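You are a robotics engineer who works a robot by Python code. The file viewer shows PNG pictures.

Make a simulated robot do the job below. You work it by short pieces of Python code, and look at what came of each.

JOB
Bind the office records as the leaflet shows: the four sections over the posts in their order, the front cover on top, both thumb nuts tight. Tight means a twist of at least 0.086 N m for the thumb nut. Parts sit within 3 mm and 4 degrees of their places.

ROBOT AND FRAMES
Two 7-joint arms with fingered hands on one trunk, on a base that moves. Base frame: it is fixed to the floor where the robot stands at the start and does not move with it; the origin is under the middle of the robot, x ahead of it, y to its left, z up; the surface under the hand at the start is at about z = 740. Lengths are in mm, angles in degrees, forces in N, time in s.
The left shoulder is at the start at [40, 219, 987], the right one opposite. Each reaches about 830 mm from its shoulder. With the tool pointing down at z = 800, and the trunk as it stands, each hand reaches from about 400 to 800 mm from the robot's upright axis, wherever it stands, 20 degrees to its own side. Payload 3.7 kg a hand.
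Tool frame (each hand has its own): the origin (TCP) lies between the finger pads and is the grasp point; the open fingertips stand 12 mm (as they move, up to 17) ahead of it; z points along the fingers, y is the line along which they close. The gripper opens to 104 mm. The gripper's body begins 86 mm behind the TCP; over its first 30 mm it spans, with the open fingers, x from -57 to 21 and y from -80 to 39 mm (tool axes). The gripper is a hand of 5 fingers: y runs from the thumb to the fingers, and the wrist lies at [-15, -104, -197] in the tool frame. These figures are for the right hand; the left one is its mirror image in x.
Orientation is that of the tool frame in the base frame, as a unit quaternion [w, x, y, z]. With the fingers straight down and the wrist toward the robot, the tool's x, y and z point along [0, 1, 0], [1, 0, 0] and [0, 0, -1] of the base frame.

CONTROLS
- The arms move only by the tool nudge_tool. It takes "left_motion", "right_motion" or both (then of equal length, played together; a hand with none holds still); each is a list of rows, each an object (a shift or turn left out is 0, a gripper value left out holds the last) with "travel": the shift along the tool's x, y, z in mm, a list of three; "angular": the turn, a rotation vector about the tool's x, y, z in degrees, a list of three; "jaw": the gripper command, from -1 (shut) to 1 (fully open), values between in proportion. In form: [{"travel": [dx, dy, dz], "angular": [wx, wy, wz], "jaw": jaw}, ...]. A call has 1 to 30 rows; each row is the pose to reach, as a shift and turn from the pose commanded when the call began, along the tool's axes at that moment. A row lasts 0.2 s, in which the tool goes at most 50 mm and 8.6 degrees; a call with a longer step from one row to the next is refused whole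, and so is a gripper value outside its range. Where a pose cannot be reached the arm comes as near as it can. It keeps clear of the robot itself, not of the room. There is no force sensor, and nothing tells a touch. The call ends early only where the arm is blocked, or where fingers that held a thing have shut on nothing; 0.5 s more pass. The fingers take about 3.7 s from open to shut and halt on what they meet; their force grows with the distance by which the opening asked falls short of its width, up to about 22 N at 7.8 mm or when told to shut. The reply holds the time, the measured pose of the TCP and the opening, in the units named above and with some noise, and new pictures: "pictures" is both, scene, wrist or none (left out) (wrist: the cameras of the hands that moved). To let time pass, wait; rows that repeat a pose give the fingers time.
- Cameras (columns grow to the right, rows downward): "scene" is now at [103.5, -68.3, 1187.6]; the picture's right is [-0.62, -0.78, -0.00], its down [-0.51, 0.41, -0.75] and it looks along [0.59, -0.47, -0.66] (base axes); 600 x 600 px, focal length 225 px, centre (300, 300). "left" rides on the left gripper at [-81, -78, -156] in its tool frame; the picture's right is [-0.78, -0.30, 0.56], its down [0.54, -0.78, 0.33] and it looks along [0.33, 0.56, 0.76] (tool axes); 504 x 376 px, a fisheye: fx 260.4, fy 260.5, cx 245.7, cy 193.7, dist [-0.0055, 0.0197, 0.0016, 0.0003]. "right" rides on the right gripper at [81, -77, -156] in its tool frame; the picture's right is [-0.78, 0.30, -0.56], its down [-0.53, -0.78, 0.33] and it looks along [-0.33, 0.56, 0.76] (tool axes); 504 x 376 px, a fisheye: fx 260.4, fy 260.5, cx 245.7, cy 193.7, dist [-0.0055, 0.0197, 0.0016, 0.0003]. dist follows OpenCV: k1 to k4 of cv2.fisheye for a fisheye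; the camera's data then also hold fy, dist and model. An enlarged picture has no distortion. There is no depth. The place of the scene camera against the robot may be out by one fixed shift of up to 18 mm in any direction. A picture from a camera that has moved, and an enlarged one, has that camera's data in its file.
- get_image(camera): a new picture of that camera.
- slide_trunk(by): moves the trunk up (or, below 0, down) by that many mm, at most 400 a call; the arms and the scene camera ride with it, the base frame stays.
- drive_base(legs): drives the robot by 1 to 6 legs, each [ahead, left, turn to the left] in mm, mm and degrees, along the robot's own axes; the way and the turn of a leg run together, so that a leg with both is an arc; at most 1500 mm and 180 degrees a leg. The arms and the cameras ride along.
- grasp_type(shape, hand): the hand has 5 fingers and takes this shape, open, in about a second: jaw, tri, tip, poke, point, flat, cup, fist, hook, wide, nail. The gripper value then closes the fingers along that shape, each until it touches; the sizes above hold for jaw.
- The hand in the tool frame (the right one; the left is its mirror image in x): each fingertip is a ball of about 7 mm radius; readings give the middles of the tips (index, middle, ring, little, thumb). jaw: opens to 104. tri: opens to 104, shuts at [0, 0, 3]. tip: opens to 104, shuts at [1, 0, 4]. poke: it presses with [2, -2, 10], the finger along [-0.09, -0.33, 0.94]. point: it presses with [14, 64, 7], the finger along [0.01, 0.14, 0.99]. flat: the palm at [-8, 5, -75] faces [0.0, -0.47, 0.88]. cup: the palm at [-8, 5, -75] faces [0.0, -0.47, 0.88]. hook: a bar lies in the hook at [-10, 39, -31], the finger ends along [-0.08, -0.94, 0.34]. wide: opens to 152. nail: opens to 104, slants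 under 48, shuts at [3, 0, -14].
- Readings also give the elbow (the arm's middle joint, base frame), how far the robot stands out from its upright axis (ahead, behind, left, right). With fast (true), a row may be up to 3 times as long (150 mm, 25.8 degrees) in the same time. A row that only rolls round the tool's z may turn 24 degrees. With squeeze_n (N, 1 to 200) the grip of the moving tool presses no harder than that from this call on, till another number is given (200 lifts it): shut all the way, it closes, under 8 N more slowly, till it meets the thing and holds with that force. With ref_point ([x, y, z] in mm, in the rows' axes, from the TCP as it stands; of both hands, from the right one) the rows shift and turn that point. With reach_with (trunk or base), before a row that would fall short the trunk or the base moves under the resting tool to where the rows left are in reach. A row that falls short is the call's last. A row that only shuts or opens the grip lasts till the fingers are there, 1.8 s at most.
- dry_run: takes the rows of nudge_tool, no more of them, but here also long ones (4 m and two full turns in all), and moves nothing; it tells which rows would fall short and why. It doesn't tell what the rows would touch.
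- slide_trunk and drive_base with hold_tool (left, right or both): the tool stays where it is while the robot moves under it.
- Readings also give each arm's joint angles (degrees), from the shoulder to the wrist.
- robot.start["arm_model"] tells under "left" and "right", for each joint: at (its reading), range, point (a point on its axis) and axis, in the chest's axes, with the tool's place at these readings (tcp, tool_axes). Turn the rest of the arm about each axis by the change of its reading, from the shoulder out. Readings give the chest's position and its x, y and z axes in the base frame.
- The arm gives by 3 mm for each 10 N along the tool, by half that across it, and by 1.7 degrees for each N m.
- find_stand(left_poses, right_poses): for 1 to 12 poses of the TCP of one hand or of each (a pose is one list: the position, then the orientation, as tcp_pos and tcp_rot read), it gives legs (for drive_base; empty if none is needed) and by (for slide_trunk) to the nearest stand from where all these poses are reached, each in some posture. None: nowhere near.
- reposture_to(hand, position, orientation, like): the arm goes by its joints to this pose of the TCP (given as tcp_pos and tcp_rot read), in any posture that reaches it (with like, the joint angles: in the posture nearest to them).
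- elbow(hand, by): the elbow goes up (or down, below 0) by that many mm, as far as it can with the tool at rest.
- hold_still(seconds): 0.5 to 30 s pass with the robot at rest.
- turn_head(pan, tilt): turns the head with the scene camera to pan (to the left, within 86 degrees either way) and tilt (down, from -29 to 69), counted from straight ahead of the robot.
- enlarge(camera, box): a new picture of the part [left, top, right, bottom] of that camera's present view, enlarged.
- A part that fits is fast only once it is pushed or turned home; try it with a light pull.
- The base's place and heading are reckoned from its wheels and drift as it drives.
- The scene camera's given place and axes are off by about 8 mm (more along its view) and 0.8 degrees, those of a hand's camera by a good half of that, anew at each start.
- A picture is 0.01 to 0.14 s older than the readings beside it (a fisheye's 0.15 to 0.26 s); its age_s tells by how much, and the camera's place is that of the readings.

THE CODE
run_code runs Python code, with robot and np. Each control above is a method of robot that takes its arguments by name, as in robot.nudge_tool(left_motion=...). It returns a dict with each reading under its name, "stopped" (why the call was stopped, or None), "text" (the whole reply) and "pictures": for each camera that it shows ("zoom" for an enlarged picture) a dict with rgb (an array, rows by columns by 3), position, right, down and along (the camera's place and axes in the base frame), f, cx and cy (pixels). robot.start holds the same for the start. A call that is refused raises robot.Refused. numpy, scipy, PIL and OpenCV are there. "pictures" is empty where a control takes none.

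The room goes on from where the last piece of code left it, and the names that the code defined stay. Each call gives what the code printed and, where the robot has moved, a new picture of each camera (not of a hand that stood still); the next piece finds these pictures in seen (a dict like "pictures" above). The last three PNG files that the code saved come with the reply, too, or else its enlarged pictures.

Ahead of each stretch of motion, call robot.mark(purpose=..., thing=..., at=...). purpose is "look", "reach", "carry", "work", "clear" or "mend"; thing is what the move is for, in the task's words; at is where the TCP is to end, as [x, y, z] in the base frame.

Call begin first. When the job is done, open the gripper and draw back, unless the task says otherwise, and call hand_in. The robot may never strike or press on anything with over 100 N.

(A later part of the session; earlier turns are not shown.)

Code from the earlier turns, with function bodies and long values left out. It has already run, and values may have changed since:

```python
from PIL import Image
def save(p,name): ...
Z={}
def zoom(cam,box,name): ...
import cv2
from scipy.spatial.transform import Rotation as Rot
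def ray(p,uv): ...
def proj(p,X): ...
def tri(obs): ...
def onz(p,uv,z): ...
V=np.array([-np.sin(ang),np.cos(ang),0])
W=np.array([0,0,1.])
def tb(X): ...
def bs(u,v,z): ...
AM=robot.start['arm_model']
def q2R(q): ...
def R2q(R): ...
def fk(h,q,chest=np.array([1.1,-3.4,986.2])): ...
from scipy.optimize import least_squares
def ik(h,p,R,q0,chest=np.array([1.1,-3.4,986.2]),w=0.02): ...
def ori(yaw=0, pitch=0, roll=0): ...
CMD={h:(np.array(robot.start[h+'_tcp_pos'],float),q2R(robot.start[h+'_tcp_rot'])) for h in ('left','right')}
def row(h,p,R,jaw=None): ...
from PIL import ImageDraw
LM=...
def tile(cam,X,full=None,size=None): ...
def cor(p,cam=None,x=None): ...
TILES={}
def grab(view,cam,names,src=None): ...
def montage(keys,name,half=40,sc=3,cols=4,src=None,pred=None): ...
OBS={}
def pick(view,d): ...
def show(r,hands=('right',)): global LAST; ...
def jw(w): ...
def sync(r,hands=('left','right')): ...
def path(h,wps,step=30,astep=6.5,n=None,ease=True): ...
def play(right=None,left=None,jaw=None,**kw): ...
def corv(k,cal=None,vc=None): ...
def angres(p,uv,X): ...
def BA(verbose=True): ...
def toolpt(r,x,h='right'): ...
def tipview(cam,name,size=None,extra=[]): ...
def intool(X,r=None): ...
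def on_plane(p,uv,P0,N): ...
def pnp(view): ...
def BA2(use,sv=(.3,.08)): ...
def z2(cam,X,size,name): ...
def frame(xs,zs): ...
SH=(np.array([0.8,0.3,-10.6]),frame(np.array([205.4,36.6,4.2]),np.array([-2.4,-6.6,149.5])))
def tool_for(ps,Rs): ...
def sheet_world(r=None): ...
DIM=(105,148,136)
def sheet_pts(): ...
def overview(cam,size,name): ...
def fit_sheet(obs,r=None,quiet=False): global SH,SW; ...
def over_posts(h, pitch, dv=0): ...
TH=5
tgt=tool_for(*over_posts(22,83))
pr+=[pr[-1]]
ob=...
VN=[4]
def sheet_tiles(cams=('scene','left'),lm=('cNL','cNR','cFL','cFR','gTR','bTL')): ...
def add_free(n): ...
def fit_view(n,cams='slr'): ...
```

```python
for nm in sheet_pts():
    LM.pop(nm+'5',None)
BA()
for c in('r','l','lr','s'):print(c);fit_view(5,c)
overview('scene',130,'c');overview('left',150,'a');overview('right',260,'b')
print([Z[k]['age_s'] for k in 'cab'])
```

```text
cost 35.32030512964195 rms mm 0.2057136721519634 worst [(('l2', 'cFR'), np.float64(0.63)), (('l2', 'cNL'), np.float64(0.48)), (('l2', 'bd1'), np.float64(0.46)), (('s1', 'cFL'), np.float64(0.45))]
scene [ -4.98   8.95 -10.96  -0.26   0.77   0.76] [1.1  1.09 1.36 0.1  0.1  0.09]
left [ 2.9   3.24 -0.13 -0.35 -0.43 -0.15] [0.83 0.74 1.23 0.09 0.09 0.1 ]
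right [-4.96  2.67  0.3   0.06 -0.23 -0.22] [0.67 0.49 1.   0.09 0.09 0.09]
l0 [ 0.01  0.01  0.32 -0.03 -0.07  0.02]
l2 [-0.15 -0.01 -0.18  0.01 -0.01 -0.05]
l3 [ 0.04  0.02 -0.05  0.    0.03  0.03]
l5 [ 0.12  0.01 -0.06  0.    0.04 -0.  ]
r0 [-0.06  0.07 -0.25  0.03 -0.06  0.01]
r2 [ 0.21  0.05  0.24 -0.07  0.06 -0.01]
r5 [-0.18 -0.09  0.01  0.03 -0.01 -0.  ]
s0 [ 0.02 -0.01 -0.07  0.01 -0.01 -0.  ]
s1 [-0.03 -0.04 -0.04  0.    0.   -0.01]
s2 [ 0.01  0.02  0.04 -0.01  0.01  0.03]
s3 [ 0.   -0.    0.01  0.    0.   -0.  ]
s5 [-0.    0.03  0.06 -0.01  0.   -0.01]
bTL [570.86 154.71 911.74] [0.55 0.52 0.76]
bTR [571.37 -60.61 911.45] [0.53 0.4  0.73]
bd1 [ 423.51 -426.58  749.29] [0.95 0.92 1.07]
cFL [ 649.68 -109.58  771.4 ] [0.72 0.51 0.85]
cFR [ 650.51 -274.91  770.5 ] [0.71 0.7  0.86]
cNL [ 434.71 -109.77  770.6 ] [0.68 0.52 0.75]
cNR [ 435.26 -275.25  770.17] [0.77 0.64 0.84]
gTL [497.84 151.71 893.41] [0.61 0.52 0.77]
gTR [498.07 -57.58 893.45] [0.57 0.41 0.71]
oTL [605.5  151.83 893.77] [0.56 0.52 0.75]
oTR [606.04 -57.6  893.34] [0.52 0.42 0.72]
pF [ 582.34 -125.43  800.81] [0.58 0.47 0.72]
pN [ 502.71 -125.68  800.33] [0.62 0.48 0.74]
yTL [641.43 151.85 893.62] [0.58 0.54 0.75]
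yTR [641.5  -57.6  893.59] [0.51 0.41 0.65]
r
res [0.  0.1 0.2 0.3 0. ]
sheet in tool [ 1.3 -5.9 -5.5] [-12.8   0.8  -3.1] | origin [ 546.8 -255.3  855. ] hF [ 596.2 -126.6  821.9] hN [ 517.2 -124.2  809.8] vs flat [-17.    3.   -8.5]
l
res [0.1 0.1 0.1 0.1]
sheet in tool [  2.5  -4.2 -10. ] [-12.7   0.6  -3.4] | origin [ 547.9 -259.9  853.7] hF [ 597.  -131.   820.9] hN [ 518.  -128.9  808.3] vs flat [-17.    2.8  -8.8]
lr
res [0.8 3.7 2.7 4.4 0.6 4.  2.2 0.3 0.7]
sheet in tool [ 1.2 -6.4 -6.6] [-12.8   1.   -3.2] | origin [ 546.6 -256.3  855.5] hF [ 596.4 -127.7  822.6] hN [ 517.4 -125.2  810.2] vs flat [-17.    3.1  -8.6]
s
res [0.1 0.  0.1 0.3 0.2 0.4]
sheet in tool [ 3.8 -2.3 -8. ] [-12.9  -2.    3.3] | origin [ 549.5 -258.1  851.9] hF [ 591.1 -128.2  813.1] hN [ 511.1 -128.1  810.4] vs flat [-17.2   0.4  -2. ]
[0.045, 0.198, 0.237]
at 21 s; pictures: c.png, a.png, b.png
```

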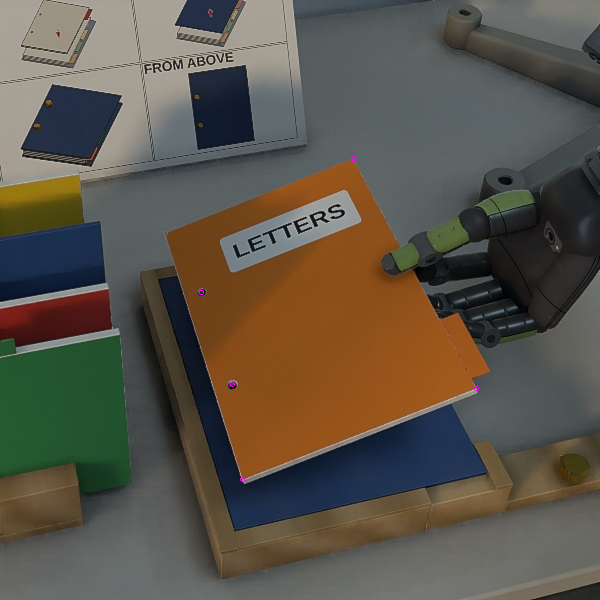

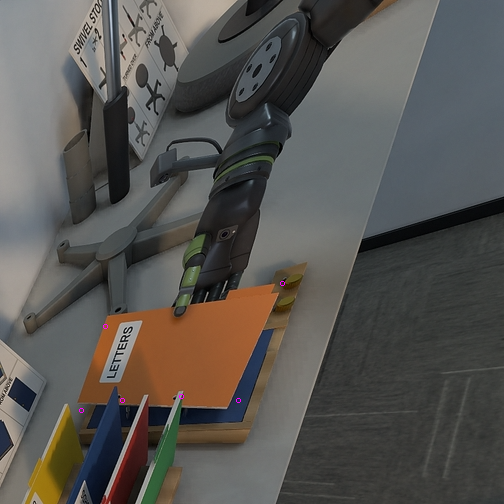

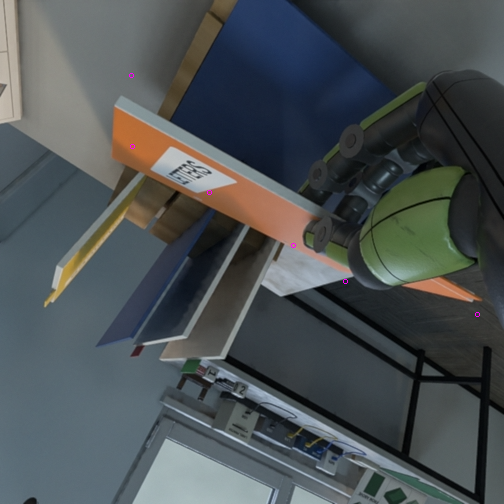

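```python
from scipy.ndimage import map_coordinates,gaussian_filter,label as cclabel
def projN(p,X):
    d=np.atleast_2d(X)-p['position'];z=d@p['along'];return np.c_[p['cx']+p['f']*(d@p['right'])/z,p['cy']+p['f']*(d@p['down'])/z]
def sheetness(p,hue):
    hsv=cv2.cvtColor(p['rgb'].astype(np.float32)/255,cv2.COLOR_RGB2HSV)
    dh=np.abs((hsv[...,0]-hue+180)%360-180)
    return ((dh<12)&(hsv[...,1]>0.3)),hsv
def auto_fit(p,pose,hue,radii=(25,10,4,3),draw=None):
    a,b,h=DIM;ps,Rs=pose;rgb=p['rgb'].astype(float)
    t=np.linspace(.04,.96,24)[:,None];C=np.array([[a,0,0],[a,0,b],[-a,0,b],[-a,0,0]],float)
    E=np.concatenate([C[i]+t*(C[(i+1)%4]-C[i]) for i in range(4)]);Tn=np.concatenate([np.repeat([(C[(i+1)%4]-C[i])],len(t),0) for i in range(4)])
    m,hsv=sheetness(p,hue);m=m.astype(float)
    for rad in radii:
        uv=projN(p,ps+E@Rs.T);tg=projN(p,ps+(E+Tn*.01)@Rs.T)-uv;n=np.c_[tg[:,1],-tg[:,0]];n/=np.linalg.norm(n,axis=1)[:,None]
        cen=projN(p,ps+Rs@[0,0,b/2]);n*=np.sign(((uv-cen)*n).sum(1))[:,None]
        s=np.arange(-rad-5,rad+5.01,.25);keep=[];Q=[]
        for i in range(len(E)):
            xy=uv[i]+s[:,None]*n[i]-.5
            if xy.min()<0 or xy.max()>rgb.shape[0]-1:continue
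            col=np.array([map_coordinates(rgb[...,c],xy[:,::-1].T,order=1) for c in range(3)]).T;mm=map_coordinates(m,xy[:,::-1].T,order=1)
            ch=col.max(1)-col.min(1);sat=ch/(col.max(1)+1)
            best=None
            for j in range(20,len(s)-20):
                if mm[j-20:j-7].min()<.5:continue
                ref=col[j-14:j-8].mean(0);rc=ref-ref.mean();sc=(col[j-4:j+5]-col[j-4:j+5].mean(1)[:,None])@rc/(rc@rc)
                g=sc[0]-sc[-1]
                if g>.25 and(best is None or g-.004*abs(s[j])>best[0]):best=(g-.004*abs(s[j]),s[j])
            if best:keep.append(i);Q.append(uv[i]+best[1]*n[i])
        keep=np.array(keep);Q=np.array(Q)
        def po(x):return ps+x[:3],Rs@Rot.from_rotvec(np.radians(x[3:])).as_matrix()
        def f(x):
            pp,R=po(x);return np.r_[((projN(p,pp+E[keep]@R.T)-Q)*n[keep]).sum(1),x*.02]
        so=least_squares(f,np.zeros(6),loss='cauchy' if rad<15 else 'soft_l1',f_scale=max(.4,rad/8));ps,Rs=po(so.x)
    res=so.fun[:-6];inl=np.abs(res)<1
    if draw:
        im=Image.fromarray(p['rgb']);d=ImageDraw.Draw(im)
        for q,k in zip(Q,inl):d.point([q[0],q[1]],fill=(0,255,255) if k else(255,0,255))
        for k in('hF','hN'):c=projN(p,ps+Rs@sheet_pts()[k])[0];d.point([c[0],c[1]],fill=(255,0,255))
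        im.save(draw+'.png')
    return (ps,Rs),[int((inl&(keep//24==i)).sum()) for i in range(4)],float(np.sqrt((res[inl]**2).mean()))
def rep(pose,tag=''):
    p,R=pose;Rt=CMD['right'][1];sp=sheet_pts();o=np.array([0,TH,0])
    print(tag,'in tool',Rt.T@(p-CMD['right'][0]),np.degrees(Rot.from_matrix(Rt.T@R).as_rotvec()),'| edge',tb(p),'hF-pF',tb(p+R@(sp['hF']+o)-LM['pF']),'hN-pN',tb(p+R@(sp['hN']+o)-LM['pN']),'vs flat',np.degrees(Rot.from_matrix(ori(-90,90).T@R).as_rotvec()))
HUE=24
def look(cams=('scene','left','right'),radii=(25,25,10,4,3)):
    out={};pose=(CMD['right'][0]+CMD['right'][1]@SH[0],CMD['right'][1]@SH[1])
    for c in cams:
        z2(c,pose[0]+pose[1]@[0,0,75 if c!='right' else 30],{'scene':100,'left':120,'right':260}[c],'v_'+c)
        try:
            out[c],n,e=auto_fit(Z['v_'+c],pose,HUE,radii,draw='v_'+c);rep(out[c],'%s %s %.2f'%(c,n,e))
            if c=='scene':pose=out[c]
        except Exception as ex:print(c,'fail',ex)
    return out
_=look()
r=robot.hold_still(seconds=1.0);show(r);P=look()
```

```text
scene [24, 24, 24, 15] 0.19 in tool [ 5.9 -1.3 -9. ] [-13.3  -2.    3.2] | edge [ 550.6 -258.3  851. ] hF-pF [10.1 -4.5  6.5] hN-pN [ 9.7 -4.2  3.9] vs flat [-17.3   0.4  -2.1]
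left [24, 20, 24, 16] 0.23 in tool [  3.8  -4.5 -10.4] [-13.2   0.7  -3.2] | edge [ 548.1 -259.4  854. ] hF-pF [15.6 -6.7 15.3] hN-pN [16.3 -4.3  3.3] vs flat [-17.2   2.9  -8.6]
right [24, 18, 9, 11] 0.23 in tool [ 1.9 -6.6 -7.8] [-13.    0.8  -3. ] | edge [ 546.1 -256.6  855.8] hF-pF [13.8 -3.9 17.3] hN-pN [14.4 -1.3  5.6] vs flat [-17.    3.   -8.4]
t 22.2 stopped None chest [1.9, -3.0, 1136.8]
right tb [ 546.4 -250.2  848.9] err [ 1.3 -1.   0.4] rot err [-0.3 -0.   0.1] w 1.1 q [21.2, 92.9, -58.7, 81.1, 161.4, -55.0, 61.8] elbow [ 275.2 -462.2 1139.1]
  tips [[2.7, 6.9, 3.7], [-11.4, 6.0, 2.6], [-26.8, 3.6, -0.1], [-42.4, 4.2, -12.7], [-0.6, -7.3, 2.2]]
scene [24, 24, 24, 15] 0.17 in tool [ 4.3 -0.5 -9.7] [-10.8  -4.1   8.1] | edge [ 549.  -258.9  850. ] hF-pF [ 1.6 -2.4  7.8] hN-pN [ 1.4 -4.  12.4] vs flat [-14.8  -1.7   2.8]
left [24, 20, 24, 16] 0.24 in tool [  3.   -1.1 -11.3] [-10.7  -4.    7.4] | edge [ 547.6 -260.5  850.7] hF-pF [ 0.7 -3.9  9. ] hN-pN [ 0.4 -5.5 12.7] vs flat [-14.7  -1.6   2.1]
right [24, 17, 20, 13] 0.23 in tool [ 1.2 -3.2 -7.1] [-10.5  -3.6   7.4] | edge [ 545.8 -256.1  852.3] hF-pF [-0.   0.4 11.2] hN-pN [-0.3 -0.6 14.8] vs flat [-14.4  -1.1   2.1]
at 22 s; pictures: scene, v_scene.png, v_left.png, v_right.png
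```

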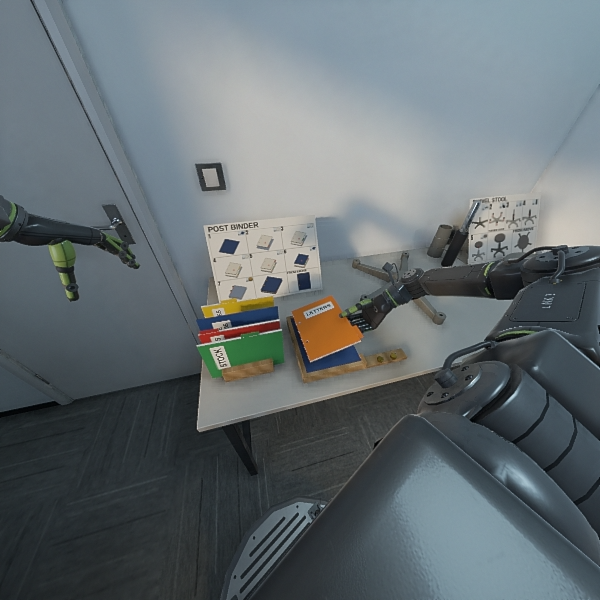

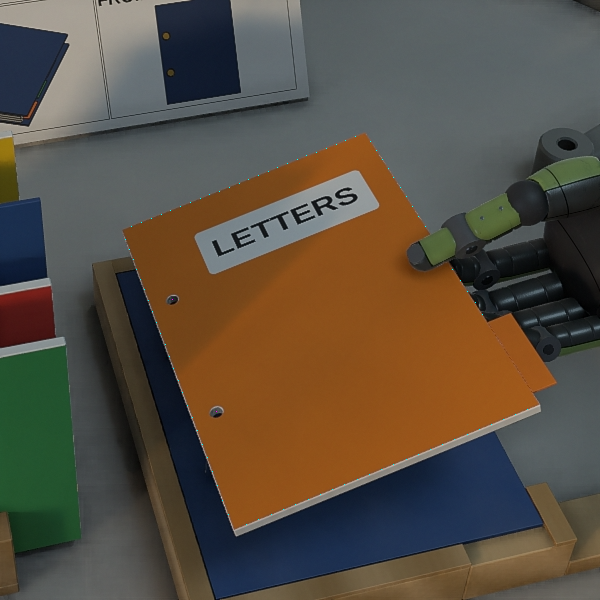

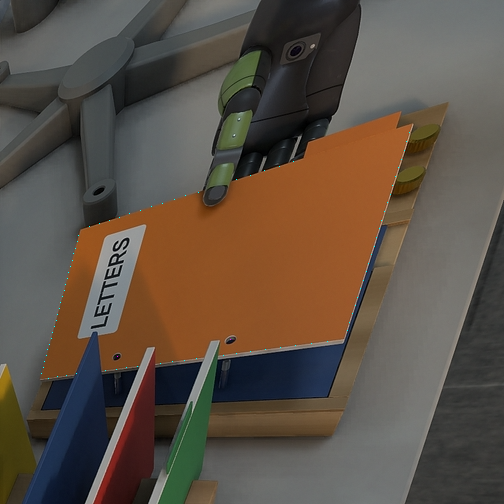

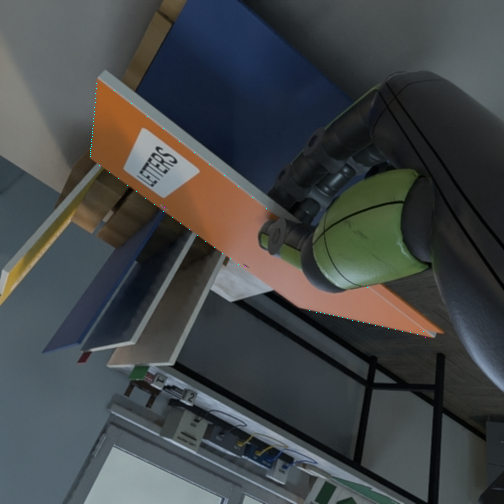

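```python
DIM=(104.7,147.4,135.7)
def setSH(pose):
    global SH
    Rt=CMD['right'][1];SH=(Rt.T@(pose[0]-CMD['right'][0]),Rt.T@pose[1])
setSH(P['scene'])
r=robot.hold_still(seconds=0.7);show(r);P=look()
```

```text
t 22.9 stopped None chest [1.9, -3.0, 1136.8]
right tb [ 546.4 -250.2  848.9] err [ 1.3 -1.   0.4] rot err [-0.3 -0.   0.1] w 0.2 q [21.2, 92.9, -58.7, 81.1, 161.4, -55.0, 61.8] elbow [ 275.2 -462.2 1139.1]
  tips [[6.9, 6.5, 3.5], [-11.4, 6.0, 2.6], [-27.9, 5.2, 0.6], [-42.4, 4.2, -12.7], [0.2, -8.4, 3.3]]
scene [24, 24, 24, 15] 0.21 in tool [ 3.8 -3.6 -8.6] [-11.5  -0.9   1.8] | edge [ 548.3 -257.7  853. ] hF-pF [10.4 -3.4 13.9] hN-pN [10.2 -2.   9.2] vs flat [-15.5   1.3  -3.6]
left [24, 19, 23, 16] 0.21 in tool [ 3.3 -4.3 -9.4] [-11.5  -0.6   0.8] | edge [ 547.7 -258.4  853.7] hF-pF [10.8 -4.2 15.4] hN-pN [10.8 -2.6  9.3] vs flat [-15.5   1.6  -4.6]
right [24, 16, 23, 12] 0.20 in tool [ 1.9 -4.7 -7.9] [-10.8  -0.8   1.8] | edge [ 546.3 -256.8  853.9] hF-pF [ 8.7 -2.2 16.5] hN-pN [ 8.5 -0.5 11.8] vs flat [-14.7   1.5  -3.6]
at 23 s; pictures: scene, v_scene.png, v_left.png, v_right.png
```

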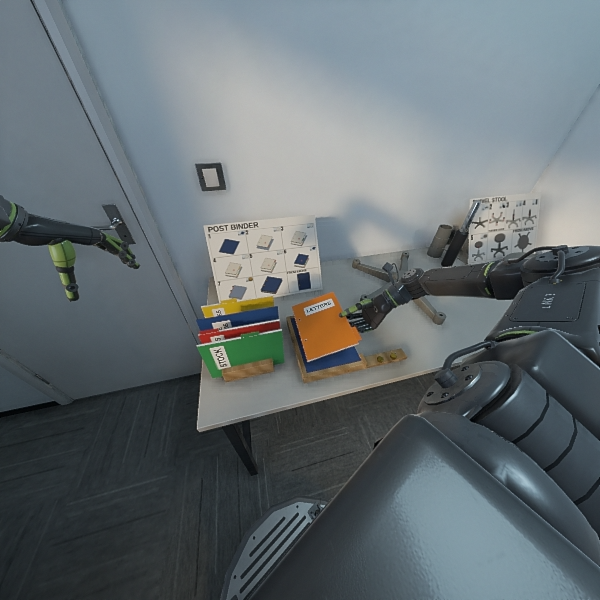

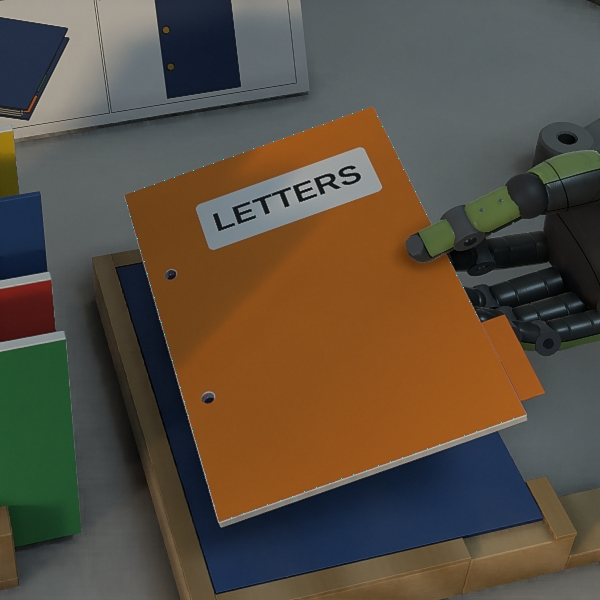

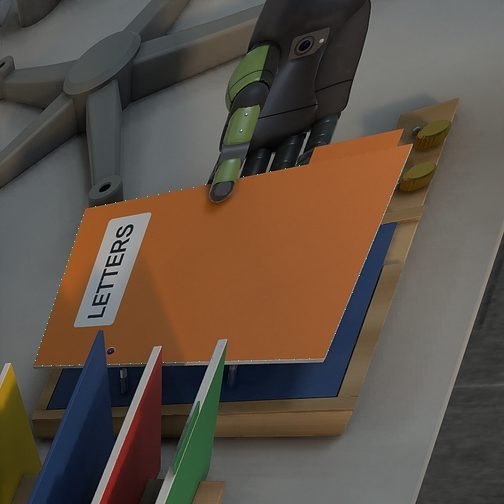

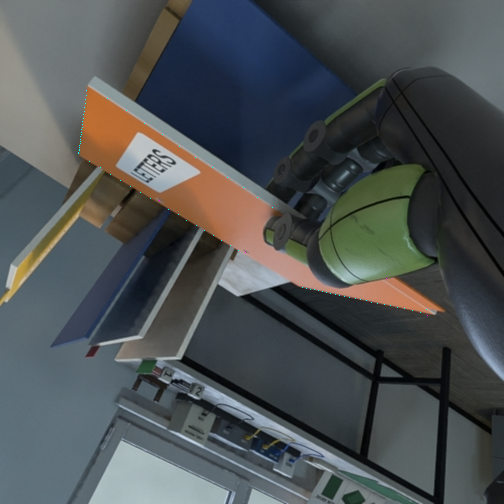

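```python
SH=(np.array([3,-2.5,-8.8]),Rot.from_rotvec(np.radians([-11,-2.7,5.3])).as_matrix())
w=[tool_for(*over_posts(6,79)),tool_for(*over_posts(-5,79))]
print([tb(x[0]) for x in w])
pr=path('right',w,step=4,astep=1.5);pr+=[pr[-1]]*2
r=play(right=pr);P=look()
```

```text
[array([ 540.5, -248.9,  834.6]), array([ 540.5, -248.9,  823.6])]
t 24.2 stopped None chest [1.9, -3.1, 1136.8]
right tb [ 542.8 -249.1  842.8] err [ 2.3 -0.2 19.2] rot err [-1.7 -0.3  0.1] w 0.2 q [20.5, 91.4, -59.8, 79.4, 165.1, -56.2, 58.2] elbow [ 274.6 -460.9 1133.6]
  tips [[0.9, 6.9, 3.5], [-12.2, 5.7, 3.2], [-27.0, 2.6, 0.2], [-42.4, 4.2, -12.7], [-2.3, -8.1, 2.0]]
scene [24, 24, 24, 15] 0.19 in tool [  6.2 -21.2  -7.6] [-12.1  -6.2  10.8] | edge [ 544.4 -256.6  845.3] hF-pF [-8.6  2.2  7.4] hN-pN [-8.5 -1.8 16.1] vs flat [-12.1  -3.7   5.5]
left [24, 20, 24, 16] 0.24 in tool [  7.2 -21.2  -8.4] [-12.1  -3.4   6.6] | edge [ 545.3 -257.5  845.4] hF-pF [ 0.6  0.  10.2] hN-pN [ 0.3 -0.7 12.6] vs flat [-12.1  -0.8   1.3]
right [24, 17, 19, 13] 0.25 in tool [  6.3 -21.6  -5.2] [-12.1  -3.1   6.7] | edge [ 544.6 -254.3  845.7] hF-pF [ 0.5  3.  10.6] hN-pN [ 0.2  2.7 13.1] vs flat [-12.1  -0.5   1.4]
at 24 s; pictures: scene, right, v_scene.png, v_left.png, v_right.png
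```

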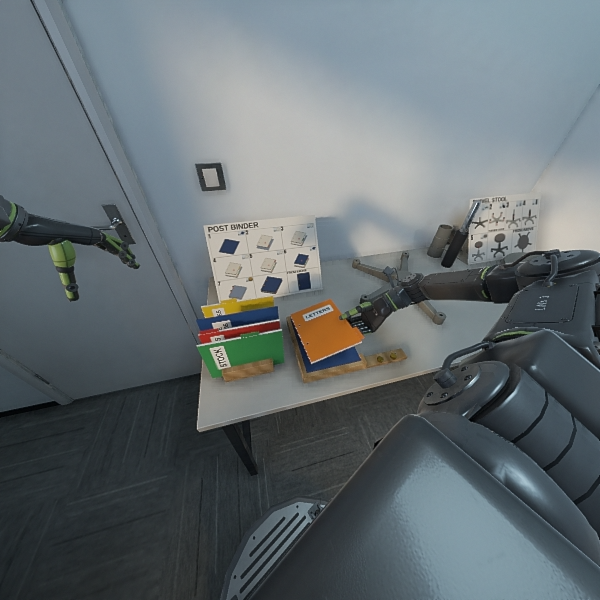

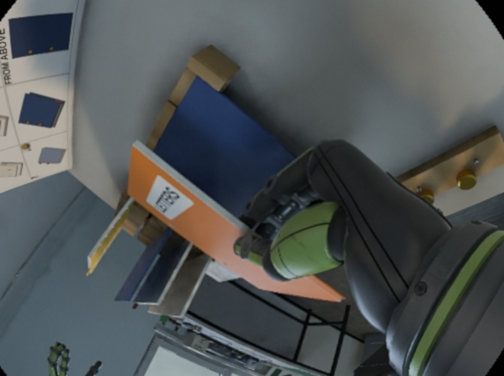

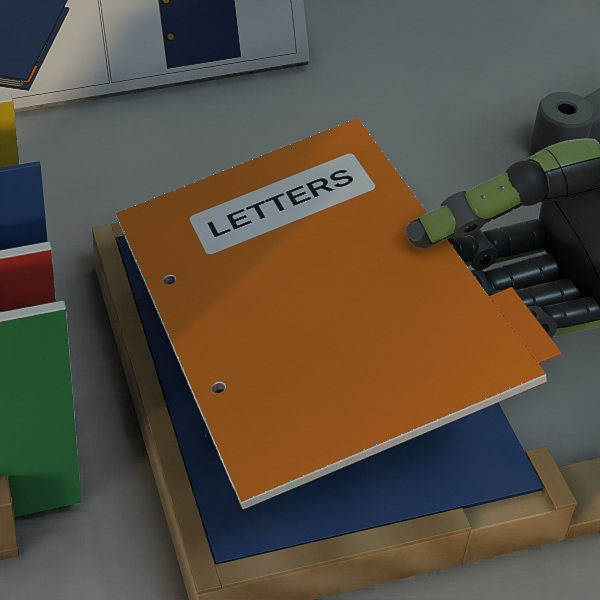

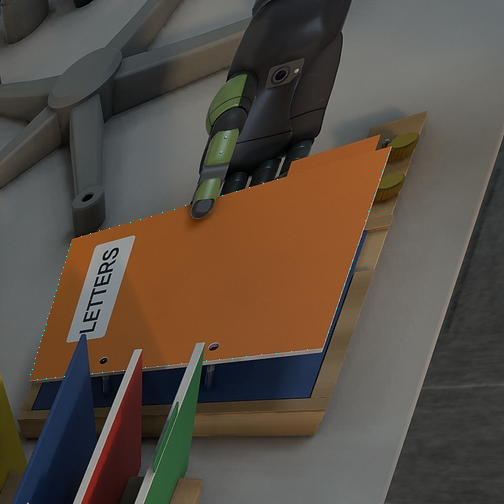

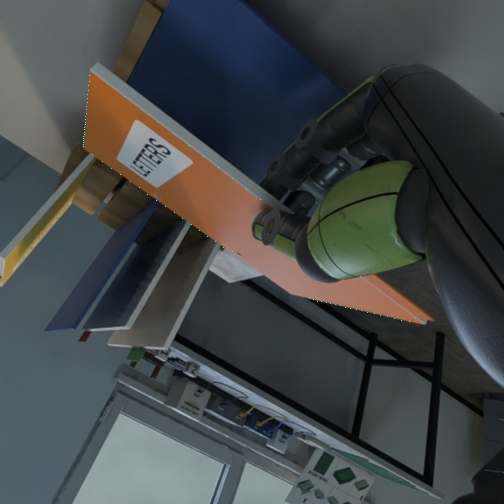

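```python
print(r['text'][:700]);print([k for k in r if k not in robot.start])
ch=np.array(LAST['chest position'])
def ik_el(p,R,q0,ez,h='right'):
    rg=np.array(AM[h]['range']);q0=np.clip(np.array(q0,float),rg[:,0]+.01,rg[:,1]-.01)
    def f(q):
        a,B,P_=fk(h,q,ch);return np.r_[a-p,np.degrees(Rot.from_matrix(B@R.T).as_rotvec())*4,0.1*(P_[3][2]-ez),0.005*(q-q0)]
    s=least_squares(f,q0,bounds=(rg[:,0],rg[:,1]));return s.x,np.linalg.norm(s.fun[:6])
q=LAST['right_joint angles']
for ez in (1110,1070,1030,990,950,910):
    q,e=ik_el(bs(541,-249,805),CMD['right'][1],q,ez);print(ez,q,round(e,1),tb(fk('right',q,ch)[2][3]))
```

```text
time: 24.2
left_tcp_pos: [623.4, 10.6, 1076.3]
left_tcp_rot: [0.003, 0.977, 0.213, -0.001]
left_grip_width: 103.5
left_shape: jaw
left_fingertips: [[-5.5, 58.3, 2.6], [10.8, 59.3, 4.1], [27.0, 59.6, -0.2], [42.8, 57.6, -19.4], [-0.4, -59.4, 2.2]]
left_joint angles: [99.1, 11.1, -77.0, 45.7, 104.7, -74.1, -30.1]
left_elbow: [350.0, 260.0, 1189.8]
right_tcp_pos: [384.3, -457.2, 842.8]
right_tcp_rot: [-0.669, 0.704, -0.135, 0.196]
right_grip_width: 0.2
right_shape: jaw
right_fingertips: [[0.9, 6.9, 3.5], [-12.2, 5.7, 3.2], [-27.0, 2.6, 0.2], [-42.4, 4.2, -12.7], [-2.3, -8.1, 2.0]]
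right_joint angles: [20.5, 91.4, -59.8, 79.4, 165.1, -56.2, 58.2]
right_elbow: [51.3, -534.1, 1133.6]
right hand ou
['right hand out of reach, approached as far as the arm can', "right joints allow a turn about the tool's z of"]
1110 [  5.5  84.2 -45.7  72.7 164.  -57.7  54.7] 0.2 [ 282.6 -457.5 1093.5]
1070 [-15.   79.1 -17.1  72.6 152.6 -60.   61.4] 0.0 [ 265.7 -461.4 1070.1]
1030 [-19.8  70.    0.9  72.6 135.7 -65.8  70.4] 0.0 [ 243.1 -458.7 1030. ]
990 [-17.5  61.2  11.7  72.6 121.1 -73.4  76.8] 0.0 [ 227.7 -445.7  990. ]
950 [-12.7  52.2  21.2  72.6 107.1 -82.6  81. ] 0.0 [ 219.8 -422.   950. ]
910 [ -5.4  42.2  31.9  72.6  91.6 -94.4  82.9] 0.0 [ 222.3 -383.5  910. ]
at 24 s; pictures: none, as the robot has not moved
```

```python
print(r['text'][680:])
r=robot.elbow(hand='right',by=-160);show(r);print(r['text'][680:]);sync(r,['right']);P=look()
```

```text
133.6]
right hand out of reach, approached as far as the arm can: row 4 (row 4: joint 5 at its end (1 is at the shoulder); short by 6.0 mm and 1.0 degrees)
right joints allow a turn about the tool's z of: [60.0, 0.0]
trunk travel left (down, up): [-374.0, 97.0]
robot x, y, heading: [-0.5, 2.3, -0.1]
stands out: [697.0, 360.0, 332.0, 678.0]
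chest position: [1.9, -3.1, 1136.8]
chest axes: [[1.0, 0.0, -0.0019], [0.0, 1.0, 0.0023], [0.0019, -0.0023, 1.0]]
head pan, tilt: [-38.4, 40.9]
t 26.5 stopped None chest [1.6, -3.0, 1135.9]
right tb [ 542.7 -249.2  842.8] err [ 2.2 -0.2 19.2] rot err [-1.7 -0.3  0.1] w 0.2 q [25.0, 91.5, -64.0, 79.4, 164.8, -56.2, 58.4] elbow [ 274.8 -465.5 1127.9]
  tips [[8.3, 6.2, 4.3], [-11.1, 6.0, 3.0], [-27.5, 4.3, 0.2], [-42.4, 4.2, -12.7], [0.3, -8.7, 2.2]]
27.9]
right hand out of reach, approached as far as the arm can: row 1
trunk travel left (down, up): [-374.0, 98.0]
robot x, y, heading: [-0.5, 2.3, -0.1]
stands out: [697.0, 360.0, 332.0, 678.0]
chest position: [1.6, -3.0, 1135.9]
chest axes: [[1.0, 0.0, -0.0019], [0.0, 1.0, 0.0023], [0.0019, -0.0023, 1.0]]
head pan, tilt: [-38.4, 40.9]
scene [24, 24, 24, 15] 0.21 in tool [ 4.  -2.9 -7.3] [-11.1  -2.2   4. ] | edge [ 546.2 -256.4  846.3] hF-pF [ 4.6  0.2 11.5] hN-pN [ 4.3  0.5 10.2] vs flat [-12.8   0.1  -1.2]
left [24, 18, 24, 16] 0.20 in tool [ 3.9 -3.4 -7.9] [-10.9  -2.3   3.8] | edge [ 546.  -257.1  846.8] hF-pF [ 4.2 -0.2 12.3] hN-pN [ 3.9 -0.1 10.9] vs flat [-12.6   0.   -1.4]
right [24, 16, 19, 12] 0.23 in tool [ 2.6 -3.5 -5.6] [-10.5  -2.1   4.2] | edge [ 544.8 -254.7  846.7] hF-pF [ 3.5  2.2 13.1] hN-pN [ 3.1  2.7 12.1] vs flat [-12.2   0.3  -1.1]
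at 27 s; pictures: scene, v_scene.png, v_left.png, v_right.png
```

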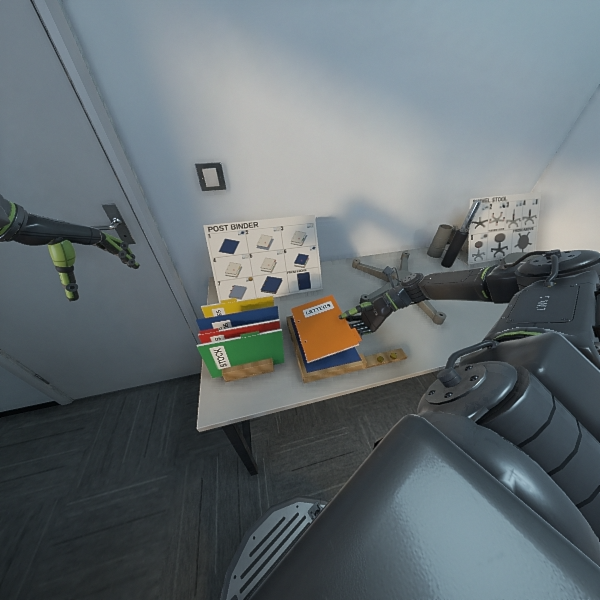

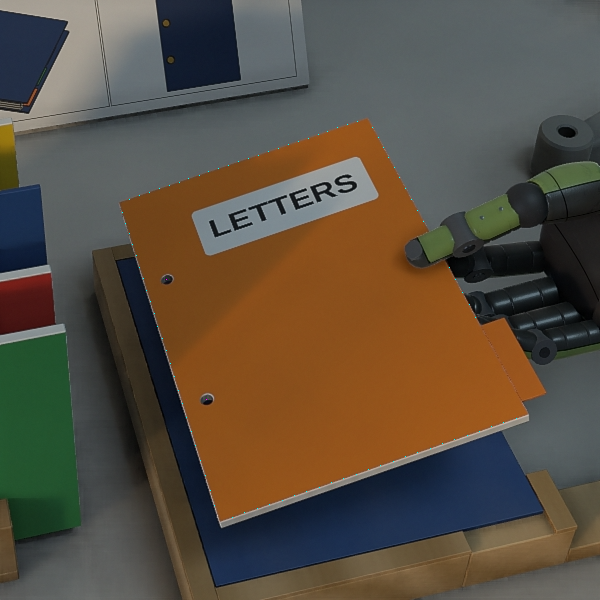

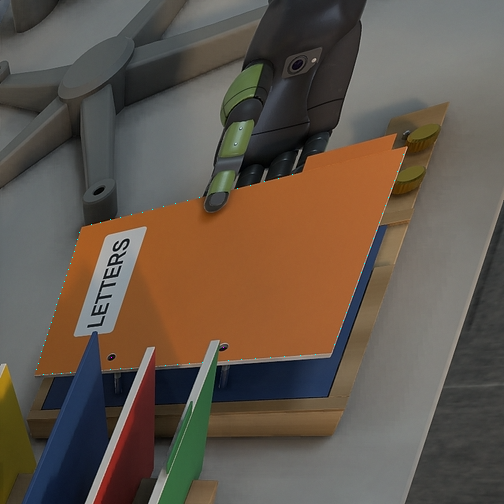

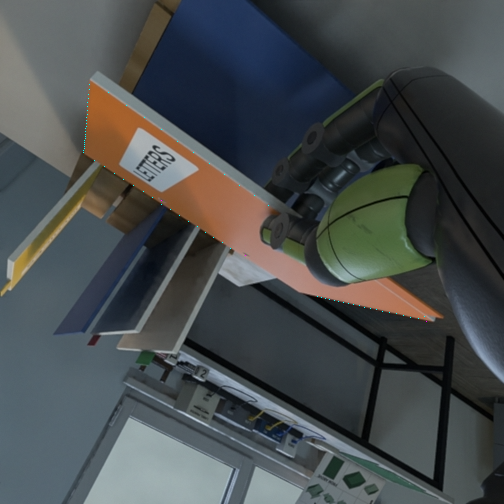

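```python
d=robot.dry_run(right_motion=[{'travel':[0,0,0]}]);print(d['text'])
print([toolpt(LAST,t) for t in LAST['right_fingertips']])
print(robot.dry_run(right_motion=[row('right',*tool_for(*over_posts(-5,79))),row('right',*tool_for(*over_posts(-25,79)))])['text'])
for dz in(-60,-90,-120):
    q=LAST['right_joint angles'];c2=ch+[0,0,dz]
    for tg in [CMD['right'],tool_for(*over_posts(-25,79)),tool_for(*over_posts(-25,79,-50))]:
        q,e=ik('right',*tg,q,c2);print(dz,q,round(e,1))
```

```text
every row is in reach
right fingertips at the last pose, as now bent (base frame): [[394.0, -458.0, 838.0], [376.0, -450.0, 836.0], [360.0, -445.0, 836.0], [342.0, -450.0, 835.0], [385.0, -454.0, 852.0]]
[array([ 394. , -457.6,  837.3]), array([ 376.2, -449.9,  835.7]), array([ 360.2, -444.9,  835.9]), array([ 341.1, -449.6,  834.9]), array([ 384.8, -454.8,  851.4])]
right hand would fall short: row 1, 2 (row 1: joint 5 at its end (1 is at the shoulder); short by 18.0 mm and 2.0 degrees; another posture of the arm reaches the last pose; with reach_with the robot looks for a place from which the rows are in reach)
right fingertips at the last pose, as now bent (base frame): [[392.0, -456.0, 799.0], [375.0, -448.0, 797.0], [358.0, -443.0, 797.0], [340.0, -448.0, 796.0], [383.0, -453.0, 813.0]]
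-60 [ 27.1  97.9 -61.5  84.6 164.  -58.3  64.1] 0.0
-60 [ 60.6  92.9 -97.3  80.6 164.  -58.   60. ] 0.1
-60 [  89.2   93.5 -125.8   71.   164.   -67.    56.6] 0.1
-90 [ 27.2 101.1 -58.8  86.8 163.8 -59.8  67.2] 0.0
-90 [ 40.4  96.1 -74.8  83.6 164.  -58.8  62.8] 0.0
-90 [ 56.2  96.  -90.8  74.2 164.  -67.7  59.3] 0.0
-120 [ 27.5 104.  -56.1  88.3 163.7 -61.5  70.2] 0.0
-120 [ 35.2  99.4 -67.1  86.  164.  -60.   65.8] 0.0
-120 [ 45.4  99.  -77.6  76.7 164.  -68.8  62.1] 0.0
at 27 s; pictures: scene
```

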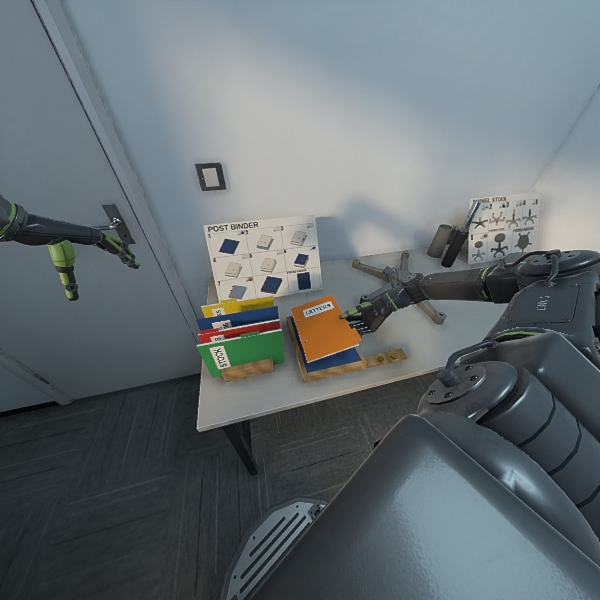

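```python
q=np.array(LAST['right_joint angles'],float);ch=np.array(LAST['chest position'])
p0,R0,P0=fk('right',q,ch);print(p0,LAST['right_tcp_pos'],P0[3],LAST['right_elbow'])
def selfm(q,q1s,p0,R0,ch):
    for q1 in q1s:
        def f(y):
            a,B,_=fk('right',np.r_[q1,y],ch);return np.r_[a-p0,np.degrees(Rot.from_matrix(B@R0.T).as_rotvec())*4]
        s=least_squares(f,q[1:]);q=np.r_[q1,s.x];print(q,round(s.cost,2),tb(fk('right',q,ch)[2][3]))
selfm(q,[25,15,5,-5,-10,-13,-15,-17],p0,R0,ch);print()
selfm(q,[35,50,70,90,110,130,145,155],p0,R0,ch)
```

```text
[ 384.5 -457.2  847.2] [384.2, -457.2, 842.8] [  53.3 -537.6 1132.5] [49.5, -538.3, 1127.9]
[ 25.   91.5 -64.   79.4 164.8 -56.2  58.4] 0.0 [ 278.  -463.3 1132.5]
[ 15.   91.7 -54.4  79.4 165.4 -56.1  58. ] 0.0 [ 278.9 -462.8 1133.8]
[  5.   91.9 -44.9  79.4 166.2 -56.   57.5] 0.0 [ 280.  -462.2 1135.4]
[ -5.   92.4 -35.7  79.4 167.3 -55.9  56.8] 0.0 [ 281.7 -461.3 1137.6]
[-10.   92.7 -31.2  79.4 168.1 -55.8  56.3] 0.0 [ 282.9 -460.7 1139.1]
[-13.   93.  -28.6  79.4 168.6 -55.7  55.9] 0.0 [ 283.7 -460.2 1140.2]
[-15.   93.2 -26.9  79.4 169.1 -55.7  55.6] 0.0 [ 284.4 -459.8 1141.1]
[-17.   93.4 -25.2  79.4 169.6 -55.6  55.3] 0.0 [ 285.2 -459.4 1142.1]

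[ 35.   91.4 -73.7  79.4 164.3 -56.3  58.7] 0.0 [ 277.2 -463.7 1131.5]
[ 50.   91.3 -88.2  79.4 163.6 -56.4  59.2] 0.0 [ 276.2 -464.2 1130. ]
[  70.    91.4 -107.6   79.4  162.7  -56.5   59.8] 0.0 [ 274.8 -464.8 1128.1]
[  90.    91.7 -126.8   79.4  161.5  -56.7   60.5] 0.0 [ 273.1 -465.6 1125.7]
[ 110.    92.5 -145.4   79.4  159.6  -57.1   61.8] 0.0 [ 270.3 -466.8 1121.4]
[ 130.    95.1 -161.6   79.4  154.1  -58.4   65.2] 0.0 [ 262.4 -469.5 1108.9]
[ 145.   103.4 -165.5   79.4  139.4  -63.4   74. ] 0.0 [ 242.7 -471.5 1070.5]
[ 155.   114.  -160.8   79.4  122.7  -72.4   82.5] 0.0 [ 225.1 -460.9 1018.4]
at 27 s; pictures: none, as the robot has not moved
```

```python
for dx in(20,35):
    qq,e=ik('right',p0+[dx,0,10],R0,q,ch);print(dx,qq,e)
    selfm(qq,[qq[0],10,0,-5,-9],p0+[dx,0,10],R0,ch)
    print(robot.dry_run(right_motion=[row('right',CMD['right'][0]+[dx,0,10],CMD['right'][1])])['text'][:200])
```

```text
20 [ 27.6  89.4 -61.6  77.4 159.9 -57.8  63.8] 0.002488106467848232
[ 27.6  89.4 -61.6  77.4 159.9 -57.8  63.8] 0.0 [ 283.3 -460.2 1123.4]
[ 10.   89.2 -43.6  77.4 159.4 -57.9  64.1] 0.0 [ 282.6 -460.5 1122.3]
[  0.   89.  -33.3  77.4 158.9 -58.   64.4] 0.0 [ 281.9 -460.8 1121.2]
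[ -5.   88.9 -28.   77.4 158.6 -58.   64.6] 0.0 [ 281.5 -461.  1120.5]
[ -9.   88.7 -23.8  77.4 158.2 -58.1  64.8] 0.0 [ 281.  -461.2 1119.6]
every row is in reach
right fingertips at the last pose, as now bent (base frame): [[414.0, -458.0, 848.0], [397.0, -450.0, 846.0], [380.0, -445.0, 846.0], [362.0, -450.0, 845.0], [405.0, -454.0, 862.
35 [ 30.1  86.8 -60.9  74.8 156.5 -59.   66.7] 0.004327921566601942
[ 30.1  86.8 -60.9  74.8 156.5 -59.   66.7] 0.0 [ 290.  -455.6 1111.9]
[ 10.   85.6 -38.4  74.8 153.1 -59.8  68.7] 0.0 [ 285.8 -457.1 1104.2]
[  0.   84.2 -26.1  74.8 150.  -60.7  70.5] 0.0 [ 282.1 -458.2 1096.7]
[ -5.   82.8 -19.1  74.8 147.3 -61.5  72.1] 0.0 [ 278.9 -458.9 1090. ]
[ -9.   80.8 -12.2  74.8 143.5 -62.8  74.2] 0.0 [ 274.6 -459.3 1080.2]
every row is in reach
right fingertips at the last pose, as now bent (base frame): [[429.0, -458.0, 848.0], [412.0, -450.0, 846.0], [395.0, -445.0, 846.0], [377.0, -450.0, 845.0], [420.0, -454.0, 862.
at 27 s; pictures: scene
```

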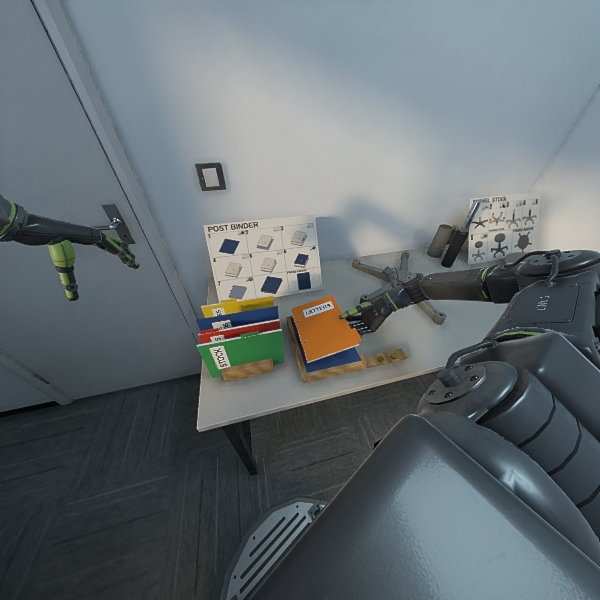

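```python
_play=play
def play(*a,**k):
    r=_play(*a,**k)
    bad=[x for x in r if 'reach' in x or 'block' in x or 'short' in x]
    if bad:print('SHORT',[(b,r[b]) for b in bad]);sync(r,['right']);raise RuntimeError('short')
    return r
t=CMD['right'][0]+[45,0,12]
robot.mark(purpose='mend',thing='orange section',at=[float(x) for x in t])
r=play(right=path('right',[(t,CMD['right'][1])],step=10))
r=robot.elbow(hand='right',by=-150);show(r);print(r['text'][680:900]);P=look(('scene',))
```

```text
t 28.2 stopped None chest [1.8, -3.0, 1136.4]
right tb [ 583.  -229.3  854.8] err [-0.4  0.6  0. ] rot err [ 0.1 -0.1  0.1] w 0.2 q [48.9, 85.6, -79.6, 73.3, 157.1, -59.3, 66.9] elbow [ 296.7 -449.  1110.4]
  tips [[3.7, 6.9, 4.2], [-11.4, 5.9, 3.1], [-28.3, 2.1, -0.4], [-42.4, 4.2, -12.7], [-0.6, -9.0, 2.4]]
t 30.9 stopped None chest [1.8, -2.8, 1136.3]
right tb [ 583.3 -228.7  855.7] err [-0.2  1.3  0.9] rot err [-0.  -0.   0.2] w 0.2 q [-0.7, 54.4, 18.7, 73.2, 102.0, -87.1, 90.4] elbow [ 258.9 -408.1  955. ]
  tips [[3.7, 6.9, 4.2], [-11.4, 5.9, 3.1], [-28.3, 2.1, -0.4], [-42.4, 4.2, -12.7], [-0.6, -9.0, 2.4]]
55.0]
trunk travel left (down, up): [-374.0, 98.0]
robot x, y, heading: [-0.5, 2.3, -0.1]
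stands out: [697.0, 360.0, 332.0, 680.0]
chest position: [1.8, -2.8, 1136.3]
chest axes: [[1.0, 0.0, -0.0021], [0.0, 1.0, 0.0021],
scene [24, 24, 24, 15] 0.20 in tool [ 2.4 -1.9 -7.1] [-12.4  -5.5   7.3] | edge [ 585.4 -237.   857.2] hF-pF [35.1 20.5 16.7] hN-pN [34.9 16.9 20.6] vs flat [-14.2  -3.    2.1]
at 31 s; pictures: scene, right, v_scene.png
```

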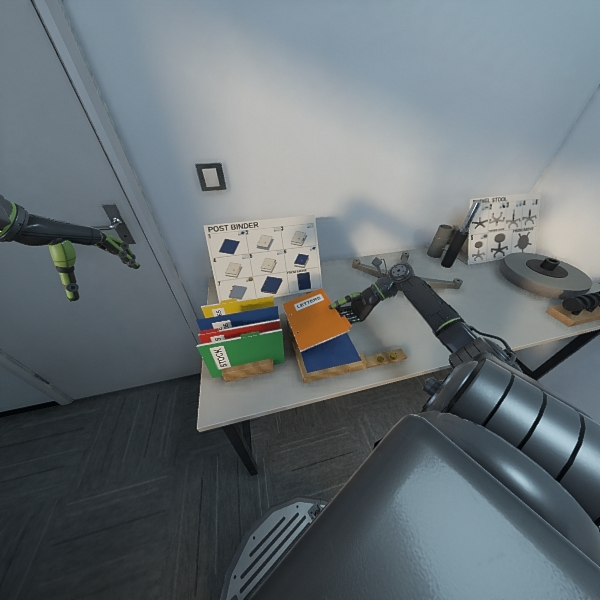

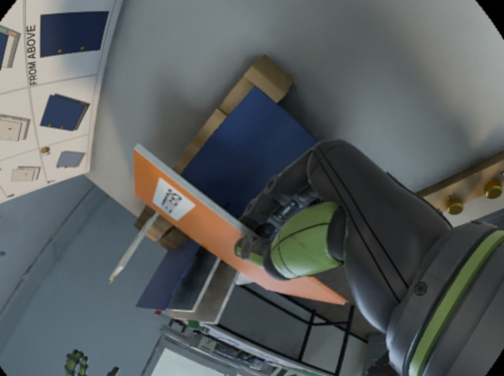

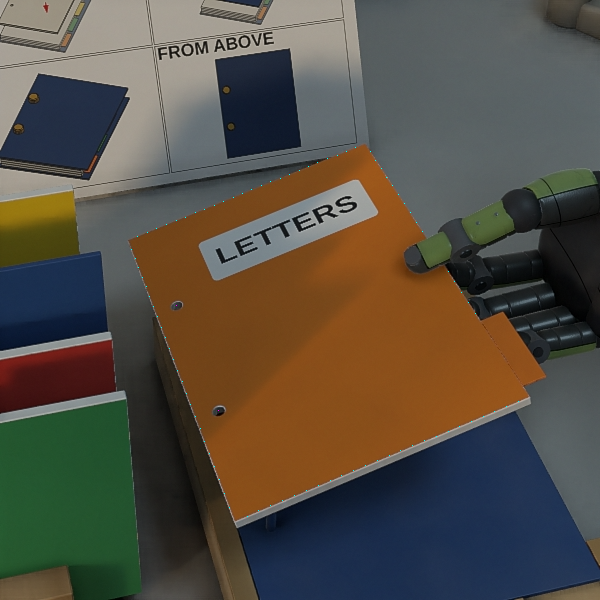

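```python
SH=(np.array([2.8,-2.5,-7.0]),Rot.from_rotvec(np.radians([-11.8,-4.3,5.3])).as_matrix())
w=[tool_for(*over_posts(9,79)),tool_for(*over_posts(-5,79))]
robot.mark(purpose='carry',thing='orange section',at=[float(x) for x in tool_for(*over_posts(-25,79))[0]])
pr=path('right',w,step=9,astep=2);pr+=[pr[-1]]
r=play(right=pr);P=look()
```

```text
t 33.0 stopped None chest [1.4, -2.8, 1136.4]
right tb [ 540.3 -251.1  824. ] err [-0.5 -0.5  0.3] rot err [ 0.2 -0.   0.1] w 0.2 q [-13.0, 49.4, 28.1, 76.5, 103.6, -86.3, 85.6] elbow [ 210.2 -415.9  937.7]
  tips [[3.7, 6.9, 4.2], [-10.8, 5.2, 2.8], [-26.8, 4.7, 0.0], [-42.4, 4.2, -12.7], [-0.4, -7.9, 2.8]]
scene [24, 24, 24, 13] 0.21 in tool [ 1.9 -2.3 -8.1] [-9.4 -4.4  6.6] | edge [ 542.1 -258.9  826. ] hF-pF [-1.5  0.2 -0.8] hN-pN [-1.9  0.   1.4] vs flat [-8.6 -0.4  1.2]
left [24, 18, 24, 16] 0.23 in tool [-0.3 -2.9 -8.2] [-10.   -4.3   6.7] | edge [ 539.7 -258.8  826.5] hF-pF [-3.6 -0.1 -1.8] hN-pN [-3.9 -0.1  0.5] vs flat [-9.2 -0.3  1.3]
right [24, 16, 19, 13] 0.25 in tool [ 1.  -3.8 -7. ] [-10.1  -4.2   6.6] | edge [ 541.  -257.8  827.5] hF-pF [-2.   0.8 -0.9] hN-pN [-2.3  1.1  1.4] vs flat [-9.2 -0.1  1.3]
at 33 s; pictures: scene, right, v_scene.png, v_left.png, v_right.png
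```

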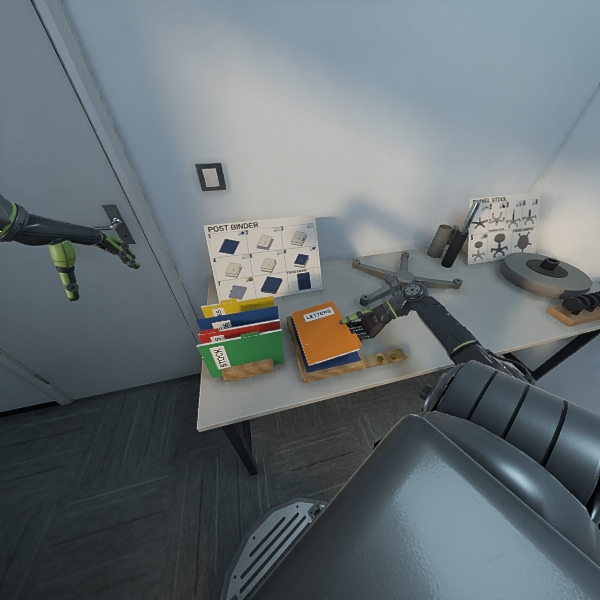

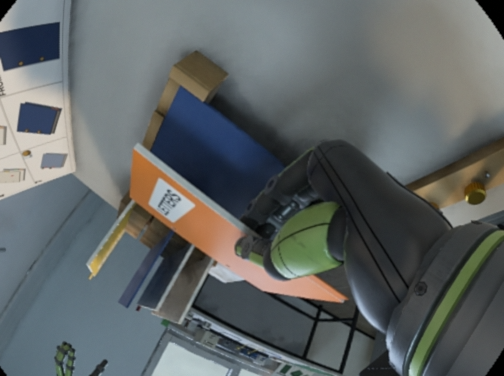

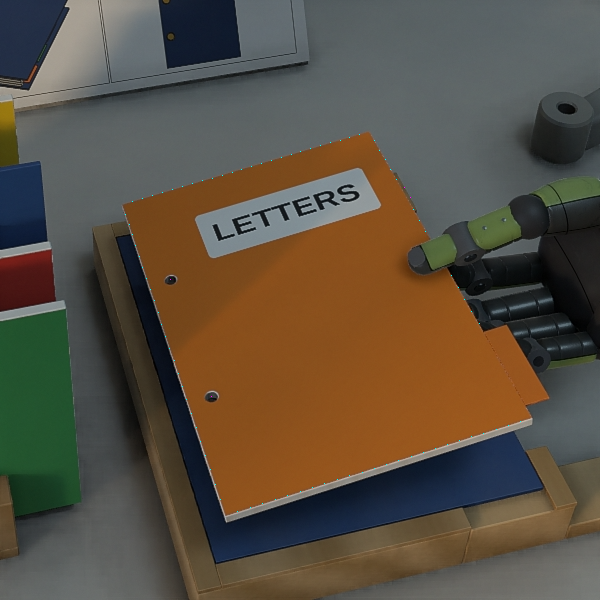

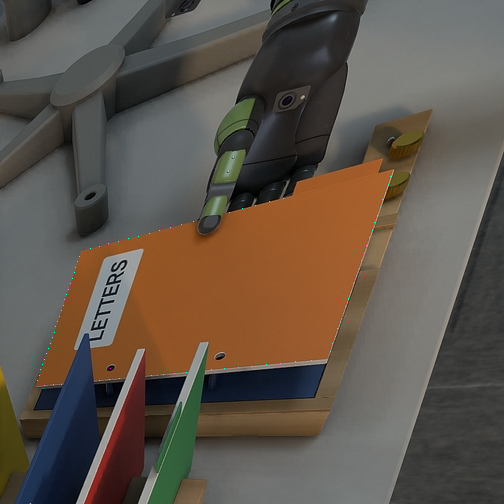

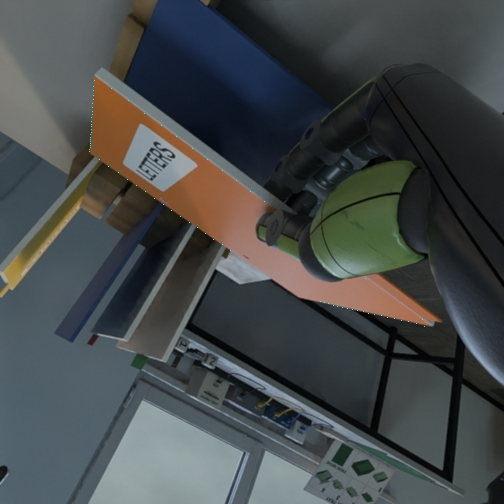

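```python
def holes(name='h',half=40,sc=4,cams=('scene','left'),extra=('bTL','gTR')):
    for c in cams:grab(c[0]+'x',c,['pF','pN']+list(extra))
    montage([(c[0]+'x',n) for c in cams for n in['pF','pN']+list(extra)],name,half=half,sc=sc,cols=2+len(extra))
holes(half=36,extra=('gTR',))
```

```text
at 33 s; pictures: h.png
```

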